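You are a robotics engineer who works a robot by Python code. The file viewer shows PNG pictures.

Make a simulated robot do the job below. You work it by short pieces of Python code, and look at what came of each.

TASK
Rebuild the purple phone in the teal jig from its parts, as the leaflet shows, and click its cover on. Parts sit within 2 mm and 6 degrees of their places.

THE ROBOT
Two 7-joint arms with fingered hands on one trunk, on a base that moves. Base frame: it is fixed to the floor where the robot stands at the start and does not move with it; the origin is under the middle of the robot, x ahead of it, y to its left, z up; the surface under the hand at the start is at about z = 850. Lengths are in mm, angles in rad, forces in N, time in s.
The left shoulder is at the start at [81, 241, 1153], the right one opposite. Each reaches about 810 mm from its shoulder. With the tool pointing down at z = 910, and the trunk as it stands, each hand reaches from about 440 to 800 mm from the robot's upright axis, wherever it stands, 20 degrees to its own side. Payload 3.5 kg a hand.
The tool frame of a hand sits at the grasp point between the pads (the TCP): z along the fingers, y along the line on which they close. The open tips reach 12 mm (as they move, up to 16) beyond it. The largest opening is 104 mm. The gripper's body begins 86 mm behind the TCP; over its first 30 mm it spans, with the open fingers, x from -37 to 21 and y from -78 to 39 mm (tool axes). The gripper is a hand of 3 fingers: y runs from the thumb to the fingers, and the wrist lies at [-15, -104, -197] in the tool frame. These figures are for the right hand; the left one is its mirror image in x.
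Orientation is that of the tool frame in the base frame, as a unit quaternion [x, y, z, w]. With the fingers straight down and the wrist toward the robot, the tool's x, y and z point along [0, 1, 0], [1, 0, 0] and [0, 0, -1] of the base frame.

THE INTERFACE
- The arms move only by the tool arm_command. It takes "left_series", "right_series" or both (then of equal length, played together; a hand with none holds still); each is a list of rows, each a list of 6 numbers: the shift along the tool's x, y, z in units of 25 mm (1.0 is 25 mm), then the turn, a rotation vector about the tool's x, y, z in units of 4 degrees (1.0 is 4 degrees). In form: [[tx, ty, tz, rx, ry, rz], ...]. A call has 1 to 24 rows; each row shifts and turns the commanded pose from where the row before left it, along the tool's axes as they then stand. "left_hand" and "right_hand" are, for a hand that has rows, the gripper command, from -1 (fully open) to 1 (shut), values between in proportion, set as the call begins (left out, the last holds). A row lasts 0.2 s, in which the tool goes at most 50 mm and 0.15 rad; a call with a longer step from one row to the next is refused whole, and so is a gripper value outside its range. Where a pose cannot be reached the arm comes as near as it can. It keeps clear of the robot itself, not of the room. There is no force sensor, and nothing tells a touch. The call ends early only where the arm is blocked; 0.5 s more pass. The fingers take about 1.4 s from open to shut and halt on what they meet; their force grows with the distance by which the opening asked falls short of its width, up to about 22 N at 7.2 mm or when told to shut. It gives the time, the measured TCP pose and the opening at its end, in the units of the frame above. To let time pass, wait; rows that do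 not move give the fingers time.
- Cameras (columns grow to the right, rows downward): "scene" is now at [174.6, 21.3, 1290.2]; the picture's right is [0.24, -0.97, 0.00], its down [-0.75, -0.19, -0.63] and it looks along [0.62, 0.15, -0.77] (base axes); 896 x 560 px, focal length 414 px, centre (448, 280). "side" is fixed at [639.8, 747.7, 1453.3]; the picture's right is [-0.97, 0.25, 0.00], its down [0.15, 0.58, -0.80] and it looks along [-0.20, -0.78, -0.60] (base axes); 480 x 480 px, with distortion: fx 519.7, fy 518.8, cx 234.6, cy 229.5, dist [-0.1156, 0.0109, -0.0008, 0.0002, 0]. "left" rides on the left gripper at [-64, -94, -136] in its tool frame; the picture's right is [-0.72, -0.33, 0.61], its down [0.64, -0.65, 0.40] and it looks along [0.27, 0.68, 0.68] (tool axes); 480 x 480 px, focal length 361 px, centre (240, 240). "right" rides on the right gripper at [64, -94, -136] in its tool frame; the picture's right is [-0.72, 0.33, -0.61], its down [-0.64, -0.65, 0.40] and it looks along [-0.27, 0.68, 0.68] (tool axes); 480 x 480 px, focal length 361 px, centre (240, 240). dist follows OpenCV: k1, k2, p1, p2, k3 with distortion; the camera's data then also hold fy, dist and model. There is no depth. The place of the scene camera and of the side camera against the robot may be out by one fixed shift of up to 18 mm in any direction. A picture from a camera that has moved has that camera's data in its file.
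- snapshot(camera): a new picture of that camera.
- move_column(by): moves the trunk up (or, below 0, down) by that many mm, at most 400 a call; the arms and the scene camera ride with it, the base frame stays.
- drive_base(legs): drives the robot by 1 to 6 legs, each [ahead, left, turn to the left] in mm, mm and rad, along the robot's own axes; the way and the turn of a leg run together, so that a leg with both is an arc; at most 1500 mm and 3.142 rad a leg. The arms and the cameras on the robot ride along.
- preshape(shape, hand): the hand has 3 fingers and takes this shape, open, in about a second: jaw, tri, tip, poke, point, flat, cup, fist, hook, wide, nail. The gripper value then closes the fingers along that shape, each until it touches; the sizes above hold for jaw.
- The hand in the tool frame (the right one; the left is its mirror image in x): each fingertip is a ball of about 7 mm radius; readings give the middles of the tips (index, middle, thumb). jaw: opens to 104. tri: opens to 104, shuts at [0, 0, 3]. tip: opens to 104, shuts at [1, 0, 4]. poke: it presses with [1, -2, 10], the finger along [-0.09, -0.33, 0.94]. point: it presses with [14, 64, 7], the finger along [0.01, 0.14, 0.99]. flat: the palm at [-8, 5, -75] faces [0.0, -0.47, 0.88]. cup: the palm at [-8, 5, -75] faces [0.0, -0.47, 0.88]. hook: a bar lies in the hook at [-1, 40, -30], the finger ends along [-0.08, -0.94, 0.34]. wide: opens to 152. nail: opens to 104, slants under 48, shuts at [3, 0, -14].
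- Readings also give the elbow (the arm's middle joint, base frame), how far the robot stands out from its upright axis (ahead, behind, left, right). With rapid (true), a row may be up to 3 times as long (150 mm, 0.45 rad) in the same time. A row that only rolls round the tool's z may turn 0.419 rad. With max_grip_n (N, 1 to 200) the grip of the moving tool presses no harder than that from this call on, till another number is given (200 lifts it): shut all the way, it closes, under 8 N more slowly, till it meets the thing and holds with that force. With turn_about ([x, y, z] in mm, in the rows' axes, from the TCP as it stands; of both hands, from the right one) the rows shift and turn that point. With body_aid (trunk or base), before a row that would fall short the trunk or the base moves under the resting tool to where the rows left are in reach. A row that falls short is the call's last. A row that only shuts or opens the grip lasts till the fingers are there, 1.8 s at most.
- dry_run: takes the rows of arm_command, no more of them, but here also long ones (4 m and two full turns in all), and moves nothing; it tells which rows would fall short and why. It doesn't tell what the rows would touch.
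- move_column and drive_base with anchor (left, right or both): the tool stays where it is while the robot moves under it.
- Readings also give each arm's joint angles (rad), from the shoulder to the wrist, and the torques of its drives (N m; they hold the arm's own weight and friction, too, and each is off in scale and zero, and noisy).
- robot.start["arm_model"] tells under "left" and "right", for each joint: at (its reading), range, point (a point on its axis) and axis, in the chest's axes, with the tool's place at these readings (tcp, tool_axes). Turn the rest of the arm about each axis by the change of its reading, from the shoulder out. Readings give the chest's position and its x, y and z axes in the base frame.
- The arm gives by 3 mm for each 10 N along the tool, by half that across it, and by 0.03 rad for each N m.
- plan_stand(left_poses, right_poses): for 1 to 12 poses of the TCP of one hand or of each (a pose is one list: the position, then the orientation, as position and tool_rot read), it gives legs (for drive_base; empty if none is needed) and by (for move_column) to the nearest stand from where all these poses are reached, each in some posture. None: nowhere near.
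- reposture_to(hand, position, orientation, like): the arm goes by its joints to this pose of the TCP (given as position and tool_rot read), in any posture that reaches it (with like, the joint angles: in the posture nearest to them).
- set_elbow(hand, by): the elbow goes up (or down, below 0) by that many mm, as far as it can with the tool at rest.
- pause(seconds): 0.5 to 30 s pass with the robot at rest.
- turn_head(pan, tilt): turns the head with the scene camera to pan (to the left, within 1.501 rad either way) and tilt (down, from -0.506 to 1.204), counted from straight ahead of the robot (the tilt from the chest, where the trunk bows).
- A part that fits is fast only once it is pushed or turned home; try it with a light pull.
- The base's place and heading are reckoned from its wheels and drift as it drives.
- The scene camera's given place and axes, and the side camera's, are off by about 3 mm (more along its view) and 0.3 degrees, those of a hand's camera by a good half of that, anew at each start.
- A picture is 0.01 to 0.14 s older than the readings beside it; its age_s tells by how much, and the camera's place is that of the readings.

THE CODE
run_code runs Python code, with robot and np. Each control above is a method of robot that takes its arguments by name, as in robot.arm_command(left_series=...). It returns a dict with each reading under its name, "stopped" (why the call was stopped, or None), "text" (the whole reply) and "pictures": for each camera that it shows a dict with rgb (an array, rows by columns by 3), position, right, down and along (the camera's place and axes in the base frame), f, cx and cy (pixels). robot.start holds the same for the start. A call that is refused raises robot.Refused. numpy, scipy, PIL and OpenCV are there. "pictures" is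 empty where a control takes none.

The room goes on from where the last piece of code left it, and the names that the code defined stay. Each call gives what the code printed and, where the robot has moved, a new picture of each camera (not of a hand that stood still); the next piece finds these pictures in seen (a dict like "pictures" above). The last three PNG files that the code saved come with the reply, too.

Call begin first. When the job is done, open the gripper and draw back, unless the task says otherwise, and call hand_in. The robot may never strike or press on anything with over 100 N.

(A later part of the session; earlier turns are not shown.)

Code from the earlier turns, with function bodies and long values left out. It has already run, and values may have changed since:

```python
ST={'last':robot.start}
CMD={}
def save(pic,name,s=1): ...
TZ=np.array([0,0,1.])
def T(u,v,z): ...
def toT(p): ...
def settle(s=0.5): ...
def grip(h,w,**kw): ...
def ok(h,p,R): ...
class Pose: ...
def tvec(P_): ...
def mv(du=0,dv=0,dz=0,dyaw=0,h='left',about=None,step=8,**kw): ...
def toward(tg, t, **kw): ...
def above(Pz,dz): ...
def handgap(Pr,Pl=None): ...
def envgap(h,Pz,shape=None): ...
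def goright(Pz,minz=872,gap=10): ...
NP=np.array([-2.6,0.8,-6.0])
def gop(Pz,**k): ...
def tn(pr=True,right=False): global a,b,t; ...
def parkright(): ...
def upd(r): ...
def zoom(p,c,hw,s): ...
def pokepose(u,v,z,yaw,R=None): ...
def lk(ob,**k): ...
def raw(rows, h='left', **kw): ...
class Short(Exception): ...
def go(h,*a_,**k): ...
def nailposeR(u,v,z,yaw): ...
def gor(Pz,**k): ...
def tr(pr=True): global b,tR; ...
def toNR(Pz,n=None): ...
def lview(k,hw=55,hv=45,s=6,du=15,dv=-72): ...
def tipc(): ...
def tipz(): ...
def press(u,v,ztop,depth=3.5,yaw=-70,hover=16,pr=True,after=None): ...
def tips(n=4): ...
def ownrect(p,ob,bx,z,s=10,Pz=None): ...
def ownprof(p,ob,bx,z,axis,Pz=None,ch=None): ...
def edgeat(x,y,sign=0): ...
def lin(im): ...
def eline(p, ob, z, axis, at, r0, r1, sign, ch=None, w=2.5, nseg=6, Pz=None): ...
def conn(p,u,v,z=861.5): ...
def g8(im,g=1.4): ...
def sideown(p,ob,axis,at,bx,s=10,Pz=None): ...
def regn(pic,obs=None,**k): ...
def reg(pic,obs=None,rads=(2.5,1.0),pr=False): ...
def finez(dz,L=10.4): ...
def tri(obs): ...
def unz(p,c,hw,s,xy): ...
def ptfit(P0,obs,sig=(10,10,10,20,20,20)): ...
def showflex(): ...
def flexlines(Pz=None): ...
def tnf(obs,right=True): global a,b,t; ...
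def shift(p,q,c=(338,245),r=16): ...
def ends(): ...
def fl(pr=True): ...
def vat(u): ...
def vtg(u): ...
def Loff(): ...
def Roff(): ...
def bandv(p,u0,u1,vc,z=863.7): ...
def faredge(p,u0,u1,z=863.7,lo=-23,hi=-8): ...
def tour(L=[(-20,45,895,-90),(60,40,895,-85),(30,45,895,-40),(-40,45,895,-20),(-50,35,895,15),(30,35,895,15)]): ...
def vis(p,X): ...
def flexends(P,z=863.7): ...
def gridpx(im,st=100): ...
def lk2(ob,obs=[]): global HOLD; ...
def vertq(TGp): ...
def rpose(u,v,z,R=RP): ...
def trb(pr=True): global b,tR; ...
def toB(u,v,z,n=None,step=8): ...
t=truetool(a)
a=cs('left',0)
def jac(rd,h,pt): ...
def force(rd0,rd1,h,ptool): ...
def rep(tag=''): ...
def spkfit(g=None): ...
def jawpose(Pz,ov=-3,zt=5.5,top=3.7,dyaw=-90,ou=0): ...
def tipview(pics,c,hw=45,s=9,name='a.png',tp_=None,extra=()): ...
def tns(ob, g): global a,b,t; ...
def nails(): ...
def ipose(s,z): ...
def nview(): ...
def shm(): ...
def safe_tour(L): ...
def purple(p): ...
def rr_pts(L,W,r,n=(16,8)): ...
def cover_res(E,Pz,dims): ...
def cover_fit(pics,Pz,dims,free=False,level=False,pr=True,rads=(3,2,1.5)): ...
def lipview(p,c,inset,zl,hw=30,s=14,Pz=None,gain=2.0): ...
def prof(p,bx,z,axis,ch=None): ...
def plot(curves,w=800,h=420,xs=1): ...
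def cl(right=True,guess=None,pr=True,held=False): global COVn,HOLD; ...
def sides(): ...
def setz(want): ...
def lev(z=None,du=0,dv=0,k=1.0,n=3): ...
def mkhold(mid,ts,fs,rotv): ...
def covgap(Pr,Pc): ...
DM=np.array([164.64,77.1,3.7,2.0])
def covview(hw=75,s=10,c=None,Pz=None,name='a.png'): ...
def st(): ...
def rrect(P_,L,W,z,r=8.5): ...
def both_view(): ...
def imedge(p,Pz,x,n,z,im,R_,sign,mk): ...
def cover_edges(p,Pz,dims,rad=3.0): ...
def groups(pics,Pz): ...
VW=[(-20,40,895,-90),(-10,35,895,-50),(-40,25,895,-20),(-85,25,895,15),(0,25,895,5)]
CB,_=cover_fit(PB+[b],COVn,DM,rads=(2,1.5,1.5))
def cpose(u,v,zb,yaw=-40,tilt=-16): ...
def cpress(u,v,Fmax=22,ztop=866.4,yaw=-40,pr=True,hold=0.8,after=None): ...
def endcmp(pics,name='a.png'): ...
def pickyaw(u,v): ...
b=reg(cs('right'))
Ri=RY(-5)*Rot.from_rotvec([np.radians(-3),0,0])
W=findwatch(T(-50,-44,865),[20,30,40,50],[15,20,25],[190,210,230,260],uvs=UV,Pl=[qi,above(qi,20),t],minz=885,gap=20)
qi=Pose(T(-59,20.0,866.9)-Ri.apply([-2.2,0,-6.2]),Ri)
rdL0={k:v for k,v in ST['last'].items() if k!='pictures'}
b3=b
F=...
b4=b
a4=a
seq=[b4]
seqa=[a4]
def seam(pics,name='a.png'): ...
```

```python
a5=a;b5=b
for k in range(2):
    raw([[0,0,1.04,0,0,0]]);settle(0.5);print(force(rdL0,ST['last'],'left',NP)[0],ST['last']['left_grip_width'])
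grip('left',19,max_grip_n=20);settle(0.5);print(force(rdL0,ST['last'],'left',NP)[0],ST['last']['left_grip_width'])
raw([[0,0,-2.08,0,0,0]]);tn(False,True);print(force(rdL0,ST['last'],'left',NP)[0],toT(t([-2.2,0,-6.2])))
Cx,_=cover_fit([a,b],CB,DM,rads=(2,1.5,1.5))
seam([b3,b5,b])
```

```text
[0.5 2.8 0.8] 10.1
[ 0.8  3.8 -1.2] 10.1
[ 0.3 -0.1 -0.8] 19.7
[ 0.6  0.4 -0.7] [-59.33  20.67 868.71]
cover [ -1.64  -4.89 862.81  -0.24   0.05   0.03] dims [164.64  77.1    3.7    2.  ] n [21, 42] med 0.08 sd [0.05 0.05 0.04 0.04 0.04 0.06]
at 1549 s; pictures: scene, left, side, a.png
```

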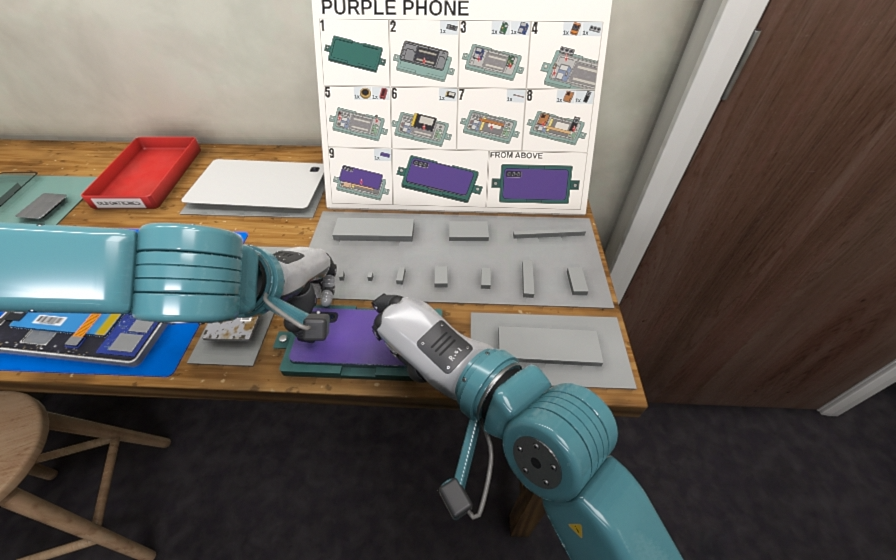

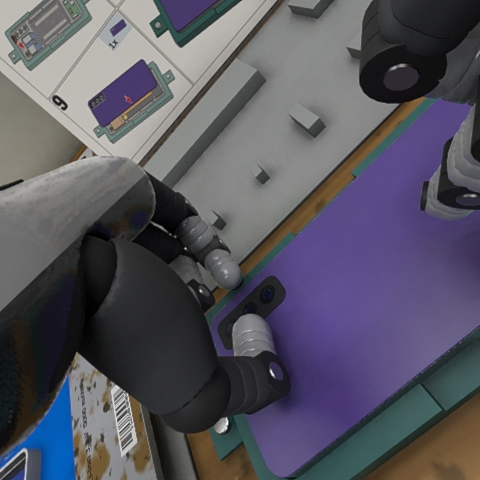

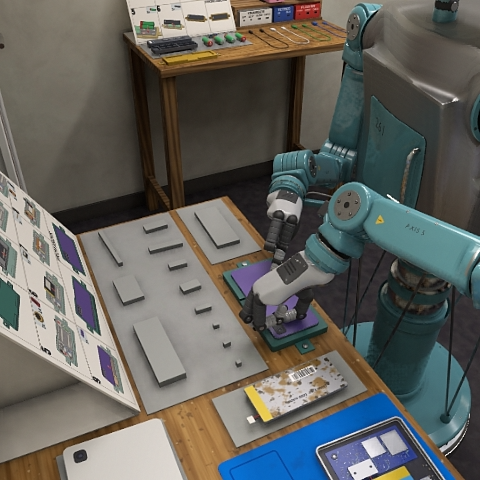

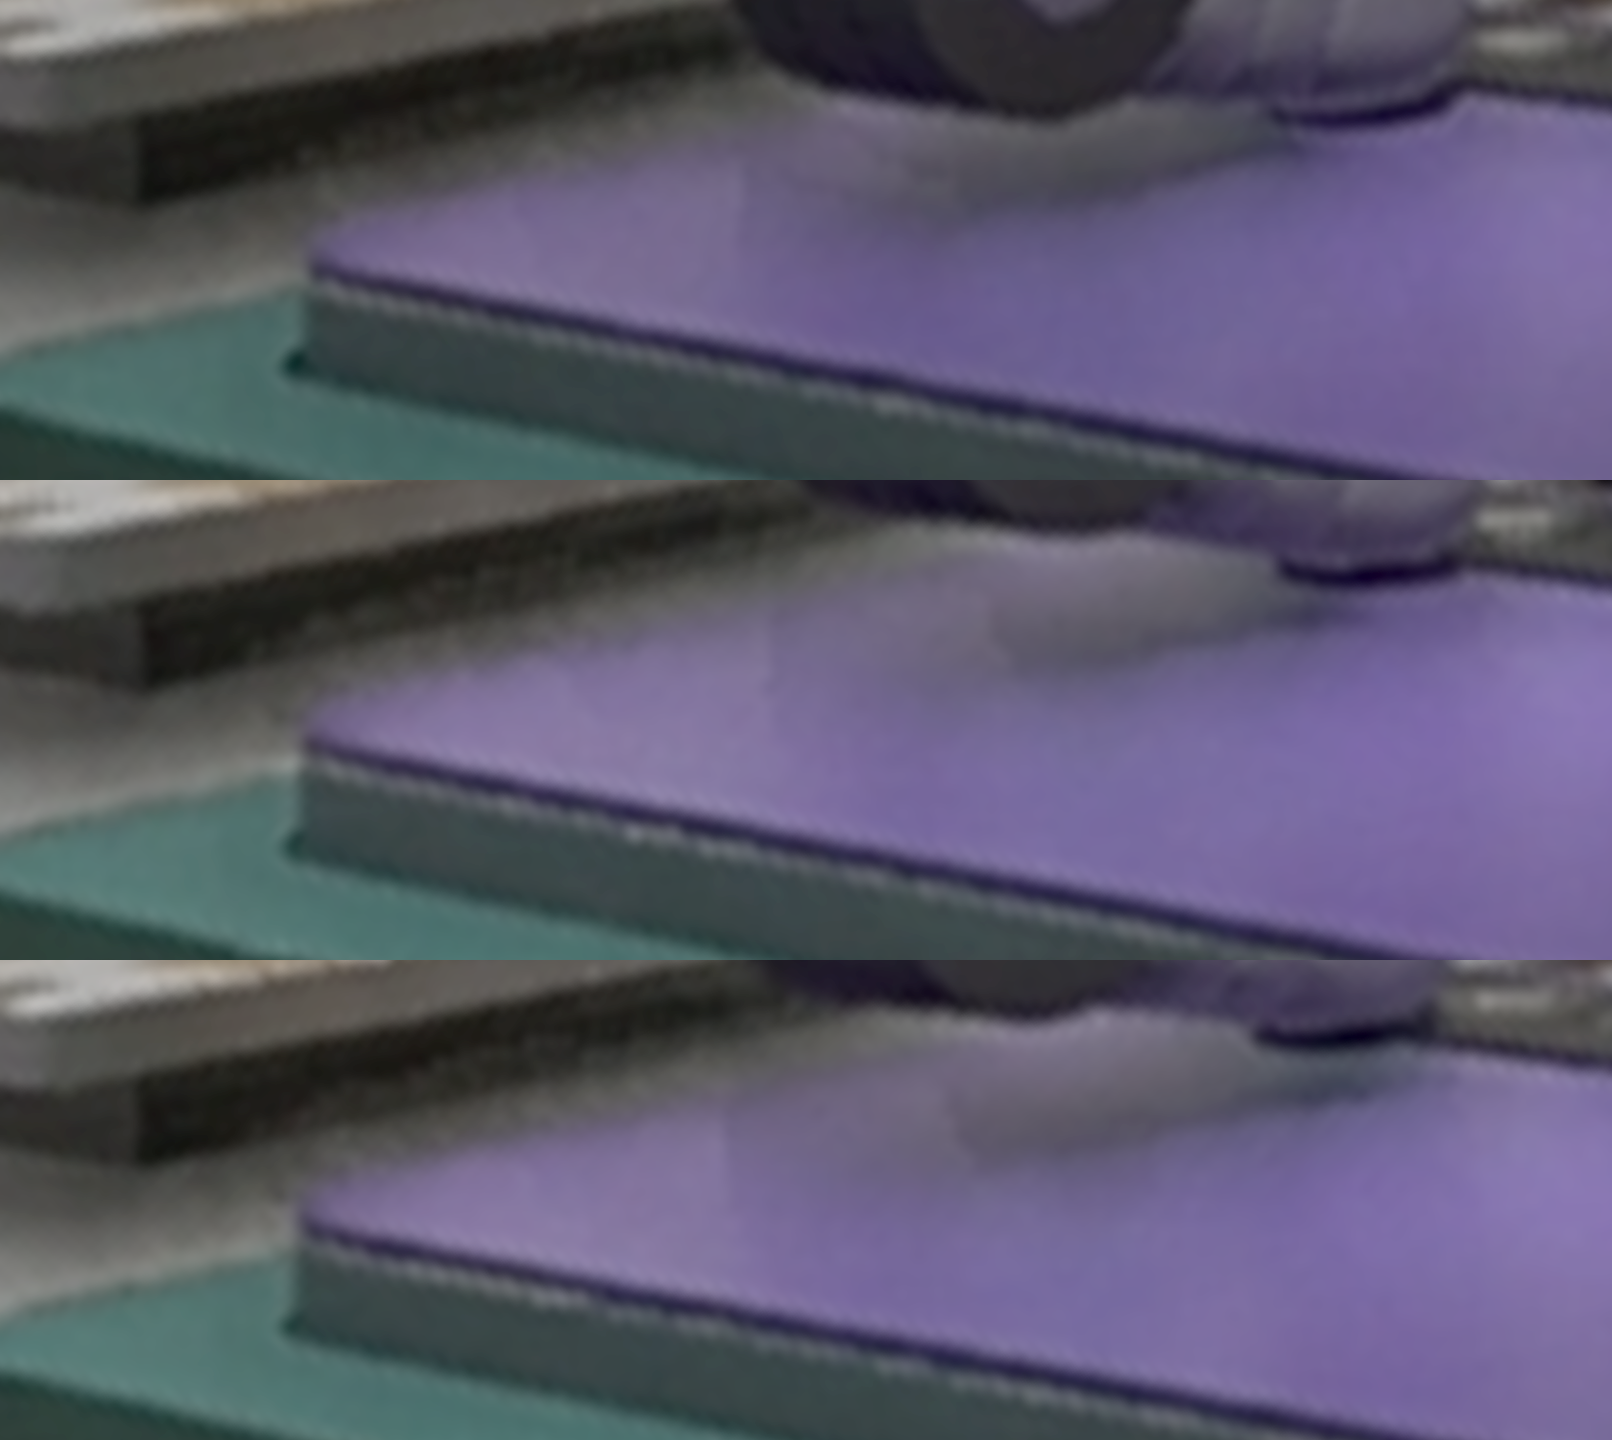

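```python
print('L',toT(CMD['left'][0]),'R',toT(CMD['right'][0]),ST['last']['left_grip_width'],ST['last']['left_shape'],ST['last']['right_shape'])
print('gap now',handgap(Pose(*CMD['right'])))
for dz in (6,20,46):
    p,R=CMD['left'];q=Pose(p+dz*TZ,R)
    print(dz,ok('left',q.p,q.R),handgap(Pose(*CMD['right']),q),envgap('left',q))
mv(dz=6,n=2)
mv(dz=20,step=10)
print('L',toT(CMD['left'][0]),'gap',handgap(Pose(*CMD['right'])))
```

```text
L [-63.49  28.84 864.97] R [ 26.87 -19.56 897.64] 19.7 nail poke
gap now 24.505312909748596
6 ok 28.019224552839944 (np.float64(170.5284172770562), np.float64(874.7467425672766))
20 ok 37.303540792410146 (np.float64(177.5284172770562), np.float64(888.7467425672766))
46 ok 57.34832625523187 (np.float64(190.52841727705618), np.float64(914.7467425672766))
L [-63.49  28.84 890.97] gap 41.65821865951244
at 1551 s; pictures: scene, left, side
```

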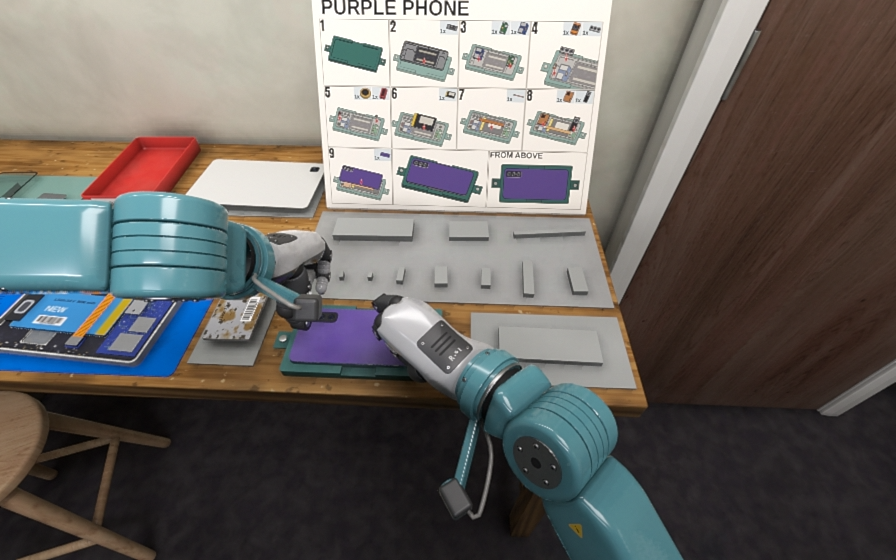

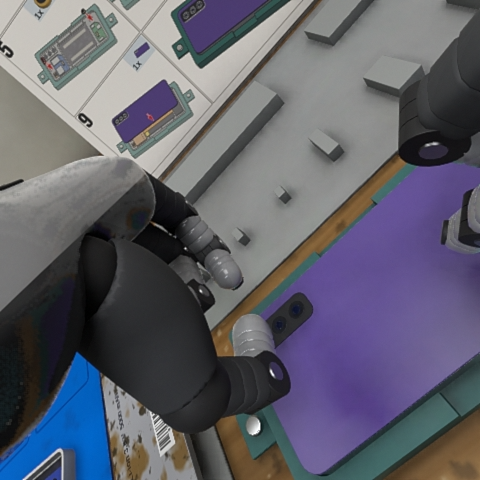

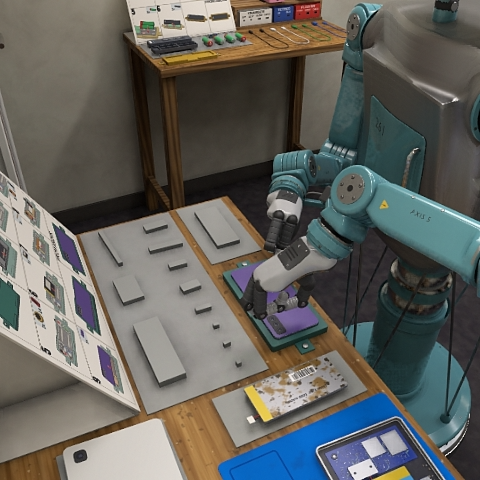

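```python
mv(dz=25,step=12)
print('gap',handgap(Pose(*CMD['right'])),envgap('left',Pose(*CMD['left'])))
print(parkright())
print('L',toT(CMD['left'][0]),'R',toT(CMD['right'][0]))
print(VW)
```

```text
gap 61.49058526957573 (np.float64(193.02841727705618), np.float64(919.7467425672766))
NOTE ['right hand out of reach, approached as far as the arm can: row 8 (row 8: joint 6, 7 at its end (1 is at the shoulder); short by 20.0 mm and 0.105 rad)']
Traceback (most recent call last):
  File "code290", line 3, in <module>
    print(parkright())
          ~~~~~~~~~^^
  File "code51", line 6, in parkright
    return goright(Pose(T(250,10,1000),Rz(40)*R0))
  File "code41", line 22, in goright
    if c[0]>12 and c[1]>minz and c[2]>gap: go('right',Pz.p,Pz.R,quiet=True);return True
                                           ~~^^^^^^^^^^^^^^^^^^^^^^^^^^^^^^
  File "code92", line 8, in go
    resync(h);raise Short(h+' fell short or stopped')
              ^^^^^^^^^^^^^^^^^^^^^^^^^^^^^^^^^^^^^^^
Short: right fell short or stopped
at 1555 s; pictures: scene, right, left, side
```

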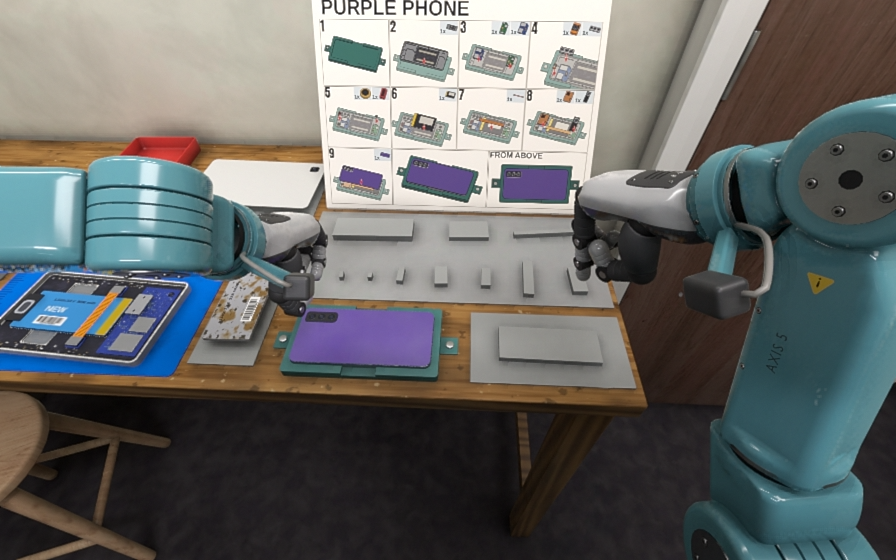

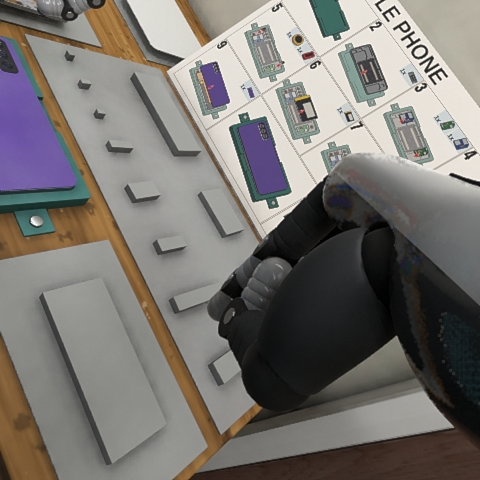

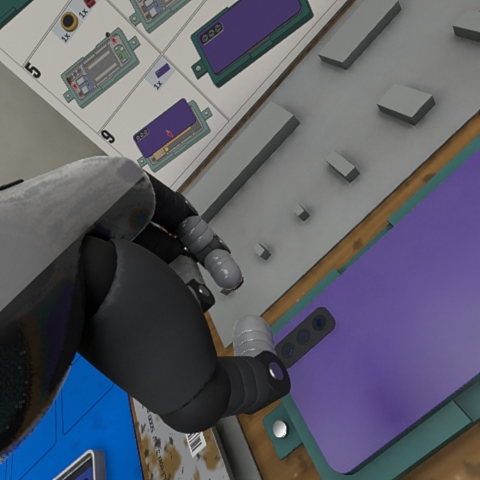

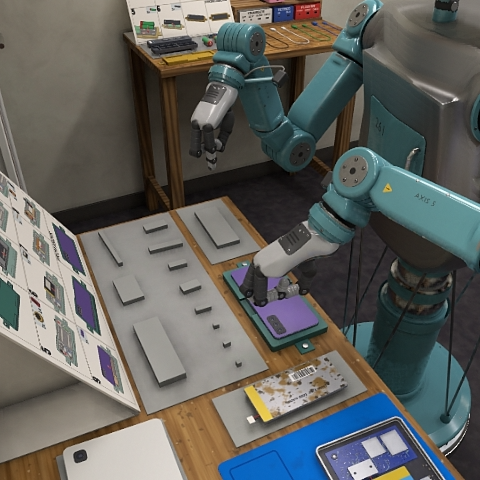

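```python
print('R',toT(CMD['right'][0]),envgap('right',Pose(*CMD['right'])))
print(VW)
upd(robot.preshape(shape='poke',hand='left'))
print(ST['last']['left_shape'],ST['last']['left_grip_width'])
for (u,v,z,yaw) in VW:
    q=pokepose(u,v,z,yaw);print((u,v,z,yaw),ok('left',q.p,q.R),handgap(Pose(*CMD['right']),q),envgap('left',q))
```

```text
R [233.28  -3.06 988.1 ] (np.float64(272.9006728089914), np.float64(975.8926138208823))
[(-20, 40, 895, -90), (-10, 35, 895, -50), (-40, 25, 895, -20), (-85, 25, 895, 15), (0, 25, 895, 5)]
poke 0.3
(-20, 40, 895, -90) ok 183.54542745217475 (np.float64(198.2648725828457), np.float64(894.0))
(-10, 35, 895, -50) ok 183.4713819237774 (np.float64(197.16799842858936), np.float64(894.0))
(-40, 25, 895, -20) ok 203.55157570878367 (np.float64(201.4971496454739), np.float64(894.0))
(-85, 25, 895, 15) ok 184.06802464762586 (np.float64(202.09025938730656), np.float64(894.0))
(0, 25, 895, 5) ok 117.45361795444325 (np.float64(201.27654554089986), np.float64(894.0))
at 1556 s; pictures: scene, left, side
```

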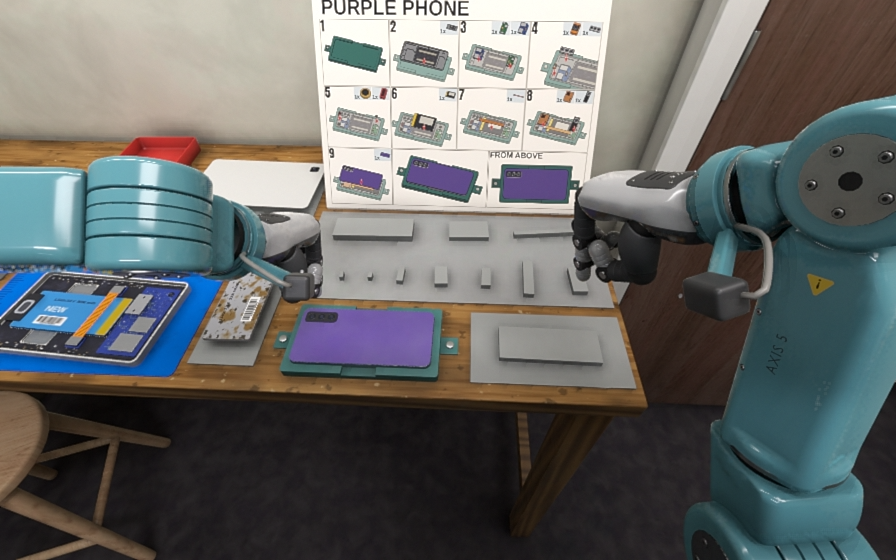

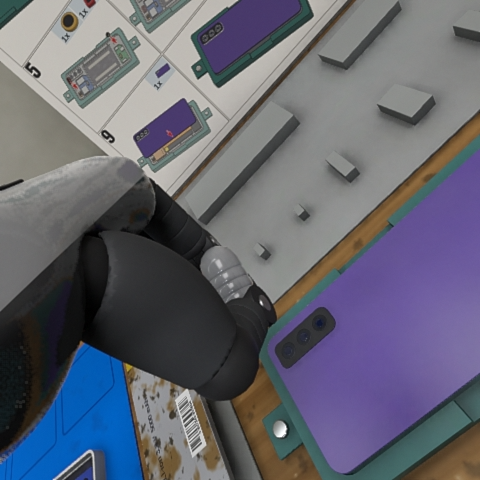

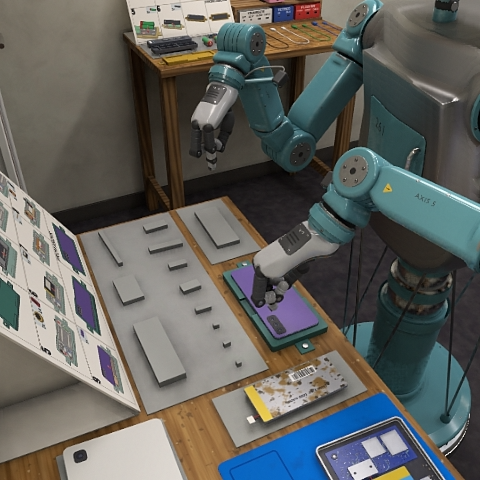

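```python
print('before',np.round(tvec(CB),2),DM)
picsF=tour(VW)
CF,DF=cover_fit(picsF,CB,DM)
CF2,DF2=cover_fit(picsF,CB,DM,level=True)
from PIL import Image
def _rgb(p):
    if isinstance(p,dict): return p['rgb']
    return p.rgb
ims=[Image.fromarray(np.asarray(_rgb(p)).astype(np.uint8)).resize((720,720),Image.LANCZOS) for p in picsF]
W=Image.new('RGB',(720*3,720*2))
for i,im in enumerate(ims): W.paste(im,(720*(i%3),720*(i//3)))
W.save('final_views.png')
```

```text
before [ -1.68  -4.81 862.66  -0.06   0.15   0.11] [164.64  77.1    3.7    2.  ]
cover [ -1.82  -4.87 862.77  -0.03   0.08   0.19] dims [164.64  77.1    3.7    2.  ] n [36, 36, 32, 24, 26] med 0.07 sd [0.04 0.02 0.04 0.07 0.05 0.03]
cover [ -1.79  -4.88 862.79  -0.02   0.12   0.13] dims [164.64  77.1    3.7    2.  ] n [36, 36, 32, 24, 26] med 0.07 sd [0.03 0.02 0.04 0.02 0.02 0.02]
at 1568 s; pictures: scene, left, side
```

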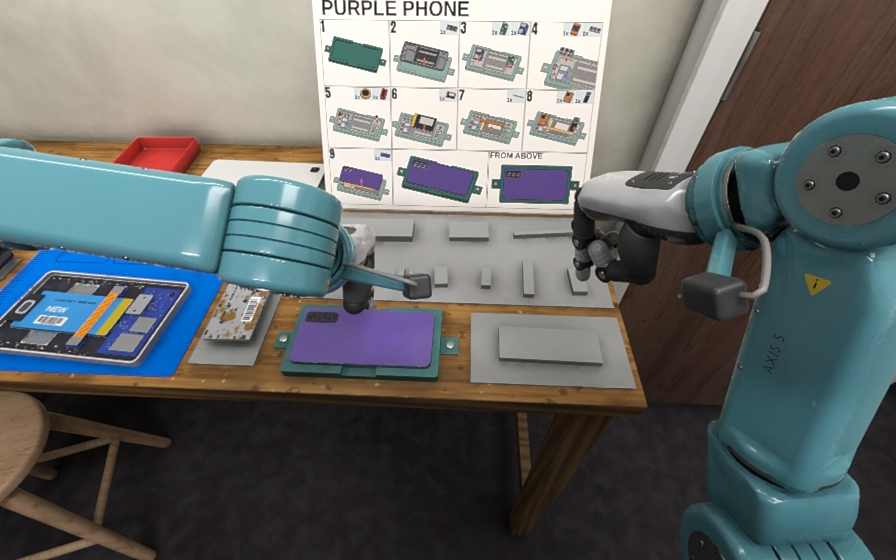

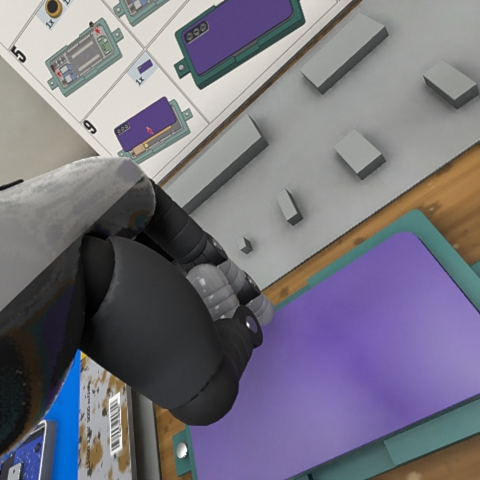

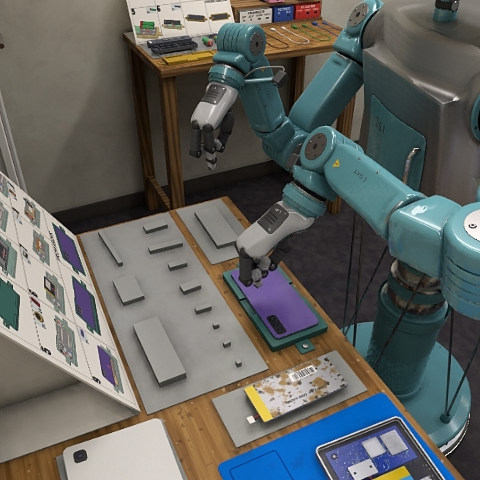

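```python
import os
print(os.getcwd(), os.path.exists('final_views.png'))
q=pokepose(-10,35,900,-40);print(ok('left',q.p,q.R));gop(q)
cpress(-55,-5,Fmax=15)
cpress(-2,-5,Fmax=18)
picsG=tour(VW[1:4])
CG,DG=cover_fit(picsG,CF,DM)
ims=[Image.fromarray(np.asarray(_rgb(p)).astype(np.uint8)).resize((640,640),Image.LANCZOS) for p in picsG]
W=Image.new('RGB',(640*len(ims),640))
for i,im in enumerate(ims): W.paste(im,(640*i,0))
W.save('final2.png')
```

```text
/workdir/runs/start0 True
ok
(-55, -5) forces [np.float64(4.8), np.float64(6.1), np.float64(10.5), np.float64(12.9), np.float64(17.6)] end [  1.9   0.5 -15.5] finger gave [0.3 1.3 0.2]
(-2, -5) forces [np.float64(1.6), np.float64(5.5), np.float64(9.0), np.float64(13.3), np.float64(16.4), np.float64(18.7)] end [  0.6   1.7 -17.3] finger gave [ 1.4  0.8 -1.6]
cover [ -1.53  -4.84 862.79   0.02   0.16   0.02] dims [164.64  77.1    3.7    2.  ] n [36, 32, 24] med 0.06 sd [0.08 0.03 0.06 0.08 0.11 0.05]
at 1591 s; pictures: scene, left, side, final2.png
```

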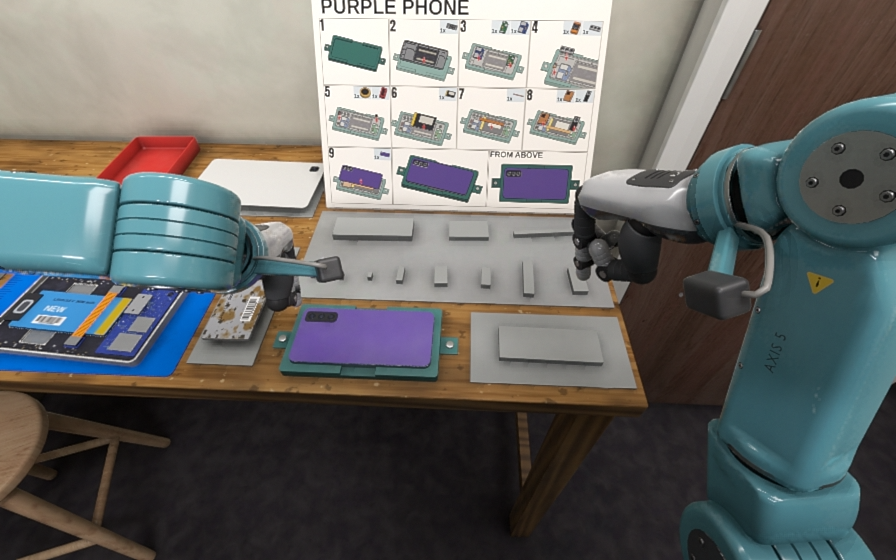

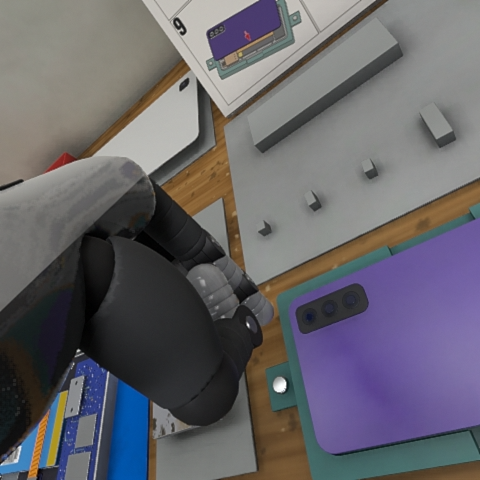

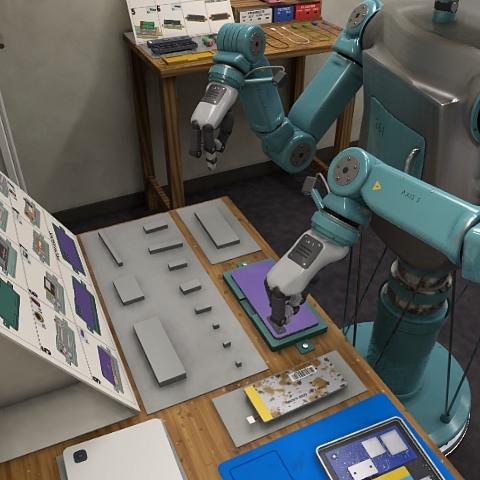

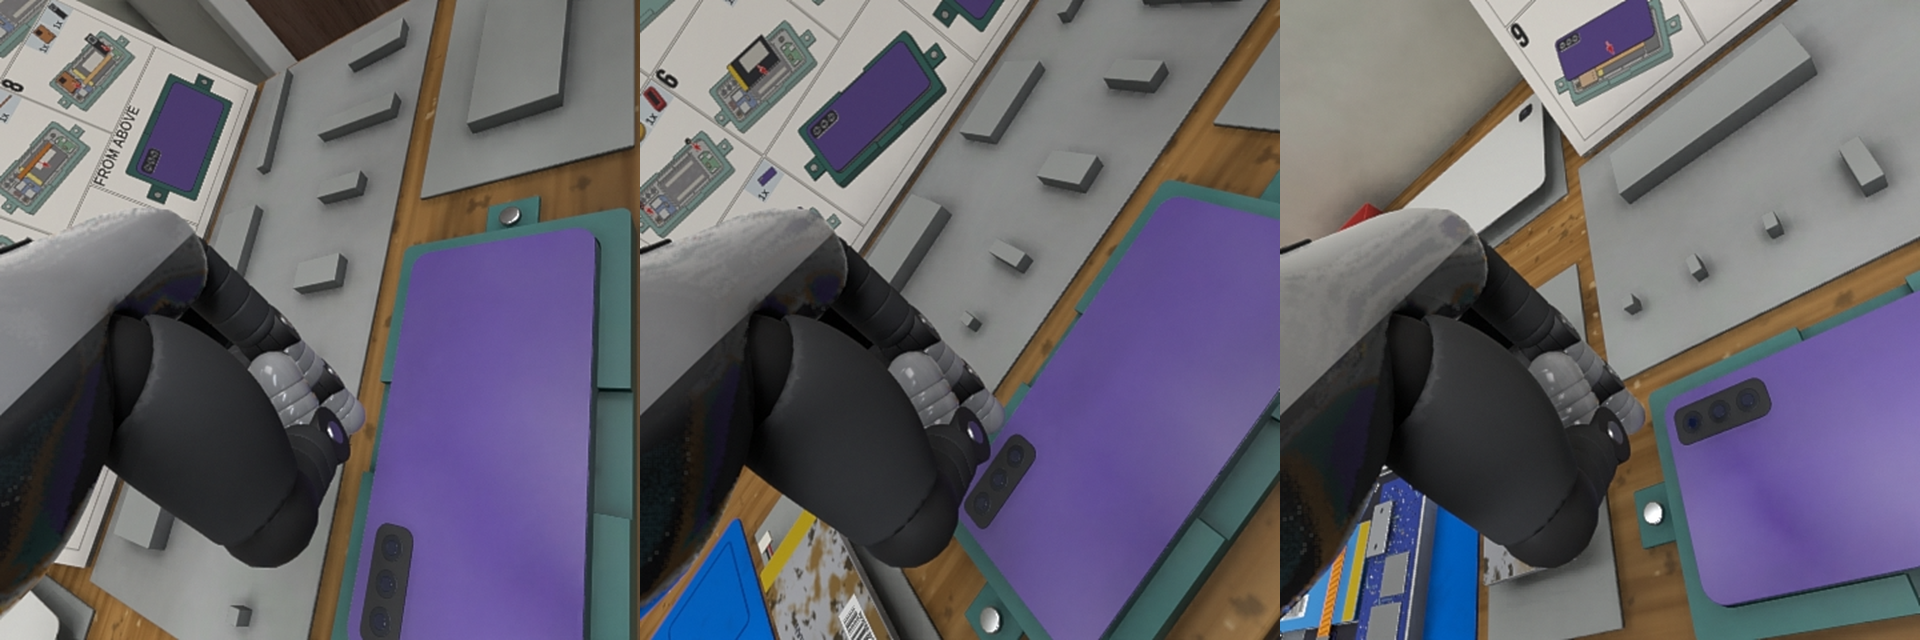

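```python
mv(dz=45,step=20)
cands=[(-150,50,1010,-20),(-140,70,1000,-10),(-140,110,980,-10),(-120,40,990,-20),(-100,30,980,-20)]
for c in cands:
    q=pokepose(*c)
    s=ok('left',q.p,q.R);e=envgap('left',q)
    print(c,s,e)
    if s=='ok' and e[0]>100:
        gop(q);break
print('L',toT(CMD['left'][0]),'R',toT(CMD['right'][0]))
upd(robot.preshape(shape='jaw',hand='left'))
upd(robot.preshape(shape='jaw',hand='right'))
r=settle(1.0)
print(r['left_shape'],r['left_grip_width'],r['right_shape'],r['right_grip_width'])
print([np.round(toT(x),0) for x in r['left_fingertips']],[np.round(toT(x),0) for x in r['right_fingertips']])
s=robot.snapshot(camera='side')['pictures']['side']['rgb']
s0=robot.start['pictures']['side']['rgb']
W=Image.new('RGB',(1600,800))
W.paste(Image.fromarray(np.asarray(s0).astype(np.uint8)).resize((800,800),Image.LANCZOS),(0,0))
W.paste(Image.fromarray(np.asarray(s).astype(np.uint8)).resize((800,800),Image.LANCZOS),(800,0))
W.save('cmp_side.png')
Image.fromarray(np.asarray(robot.start['pictures']['scene']['rgb']).astype(np.uint8)).save('start_scene.png')
```

```text
(-150, 50, 1010, -20) ok (np.float64(237.3471496454739), np.float64(1009.0))
L [-151.98   50.4  1021.  ] R [233.28  -3.06 988.1 ]
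jaw 97.5 jaw 98.3
[array([  46., -460.,    3.]), array([  46., -442.,    5.]), array([ 161., -475.,    2.])] [array([  47., -447.,    3.]), array([  43., -464.,    4.]), array([ 161., -475.,    2.])]
at 1597 s; pictures: scene, right, left, side, cmp_side.png, start_scene.png
```

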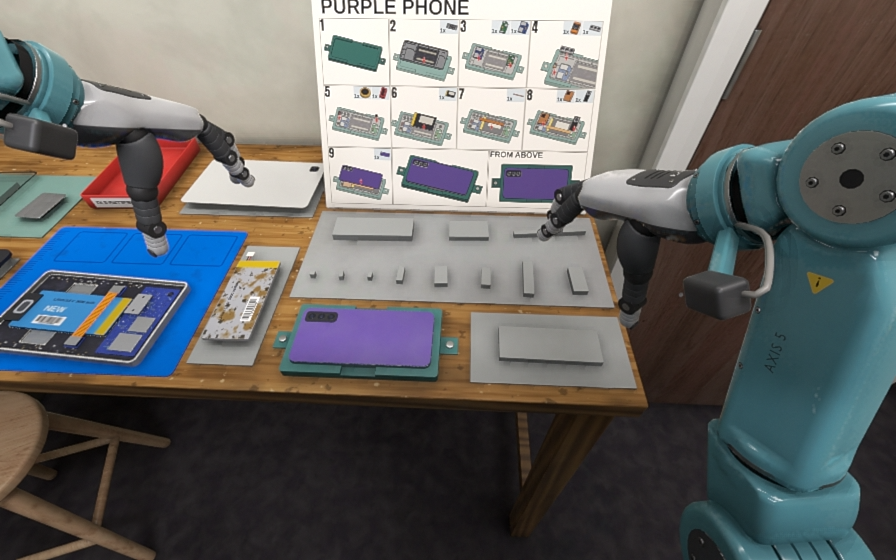

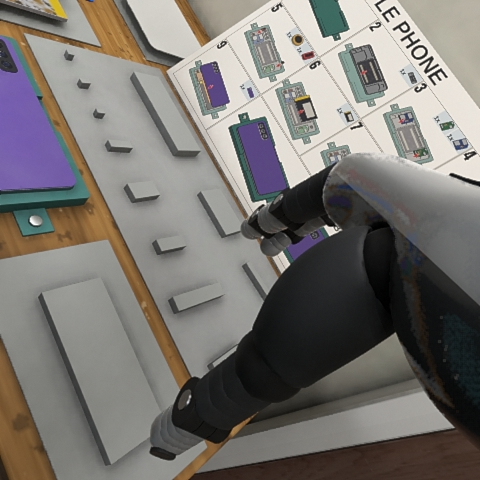

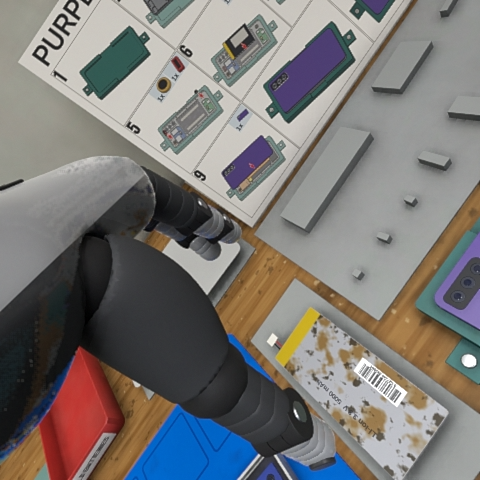

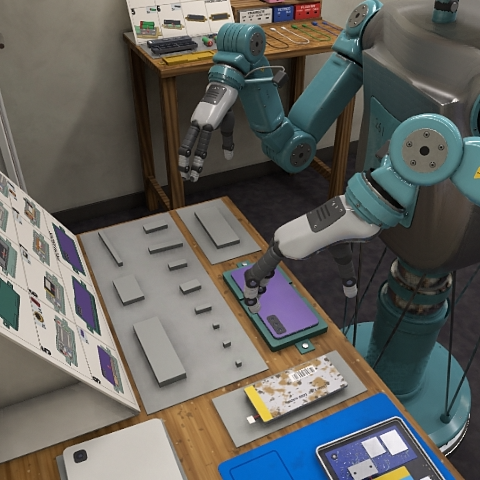

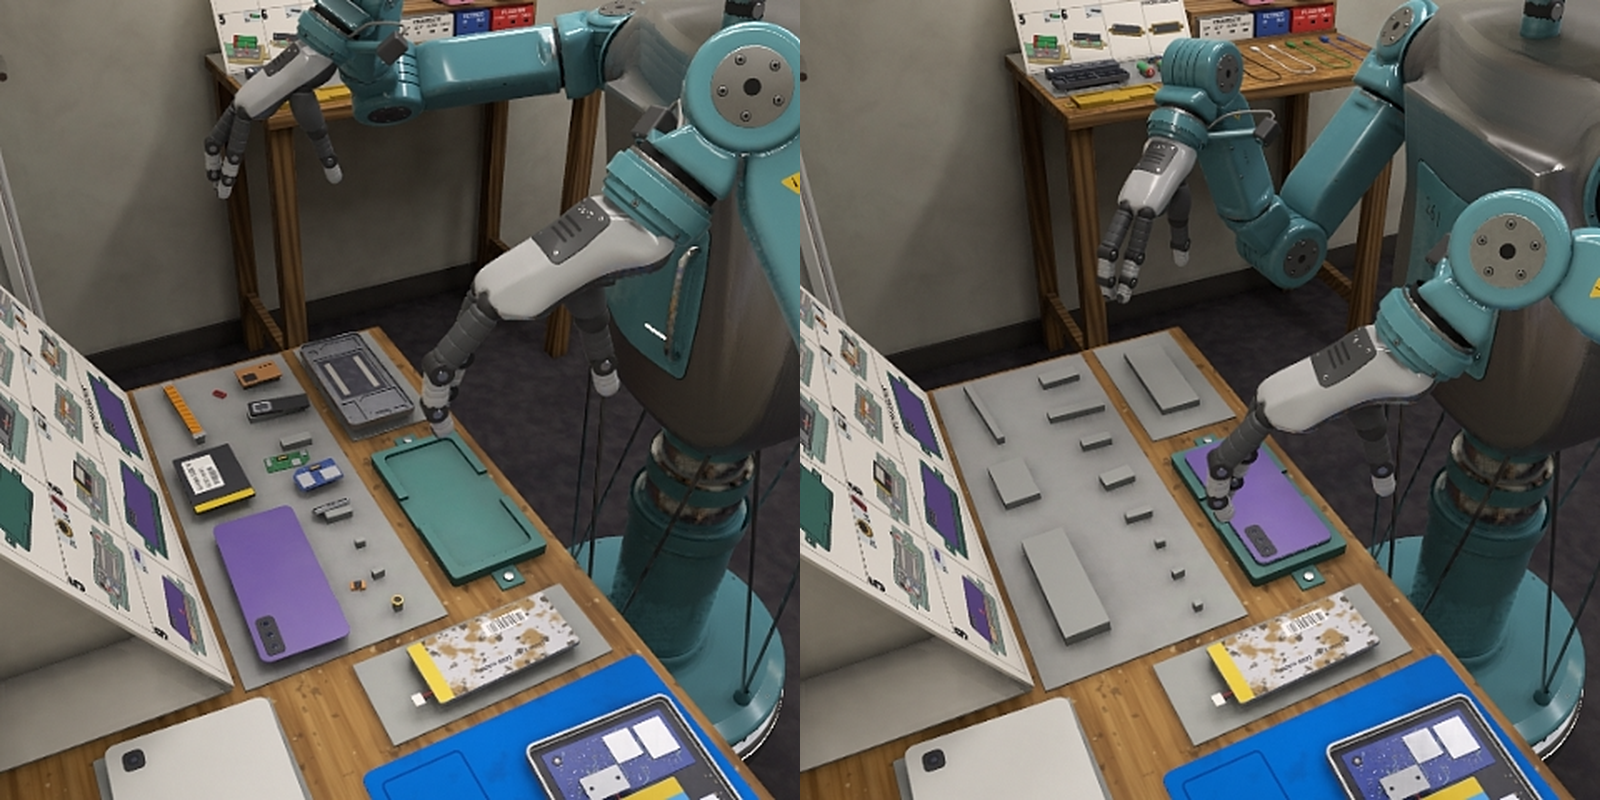

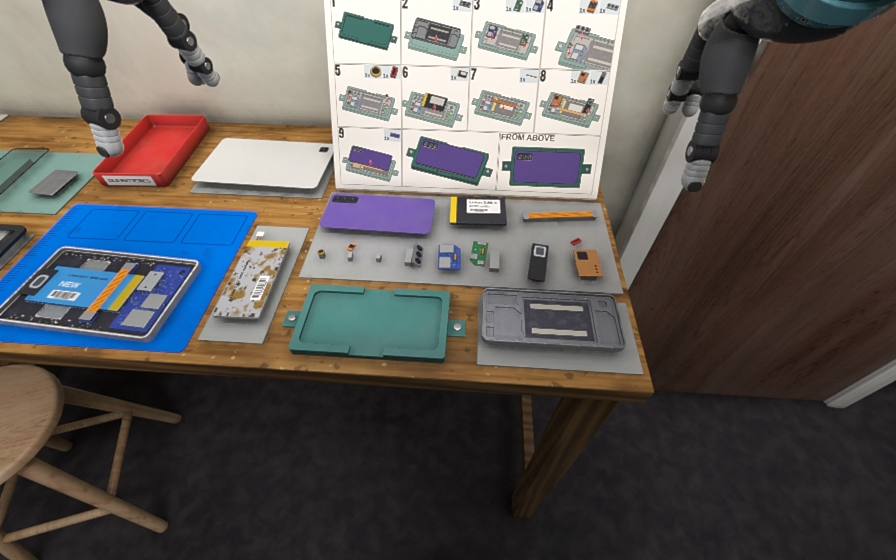

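Request:
hand_in()

```text
Handed in.
```

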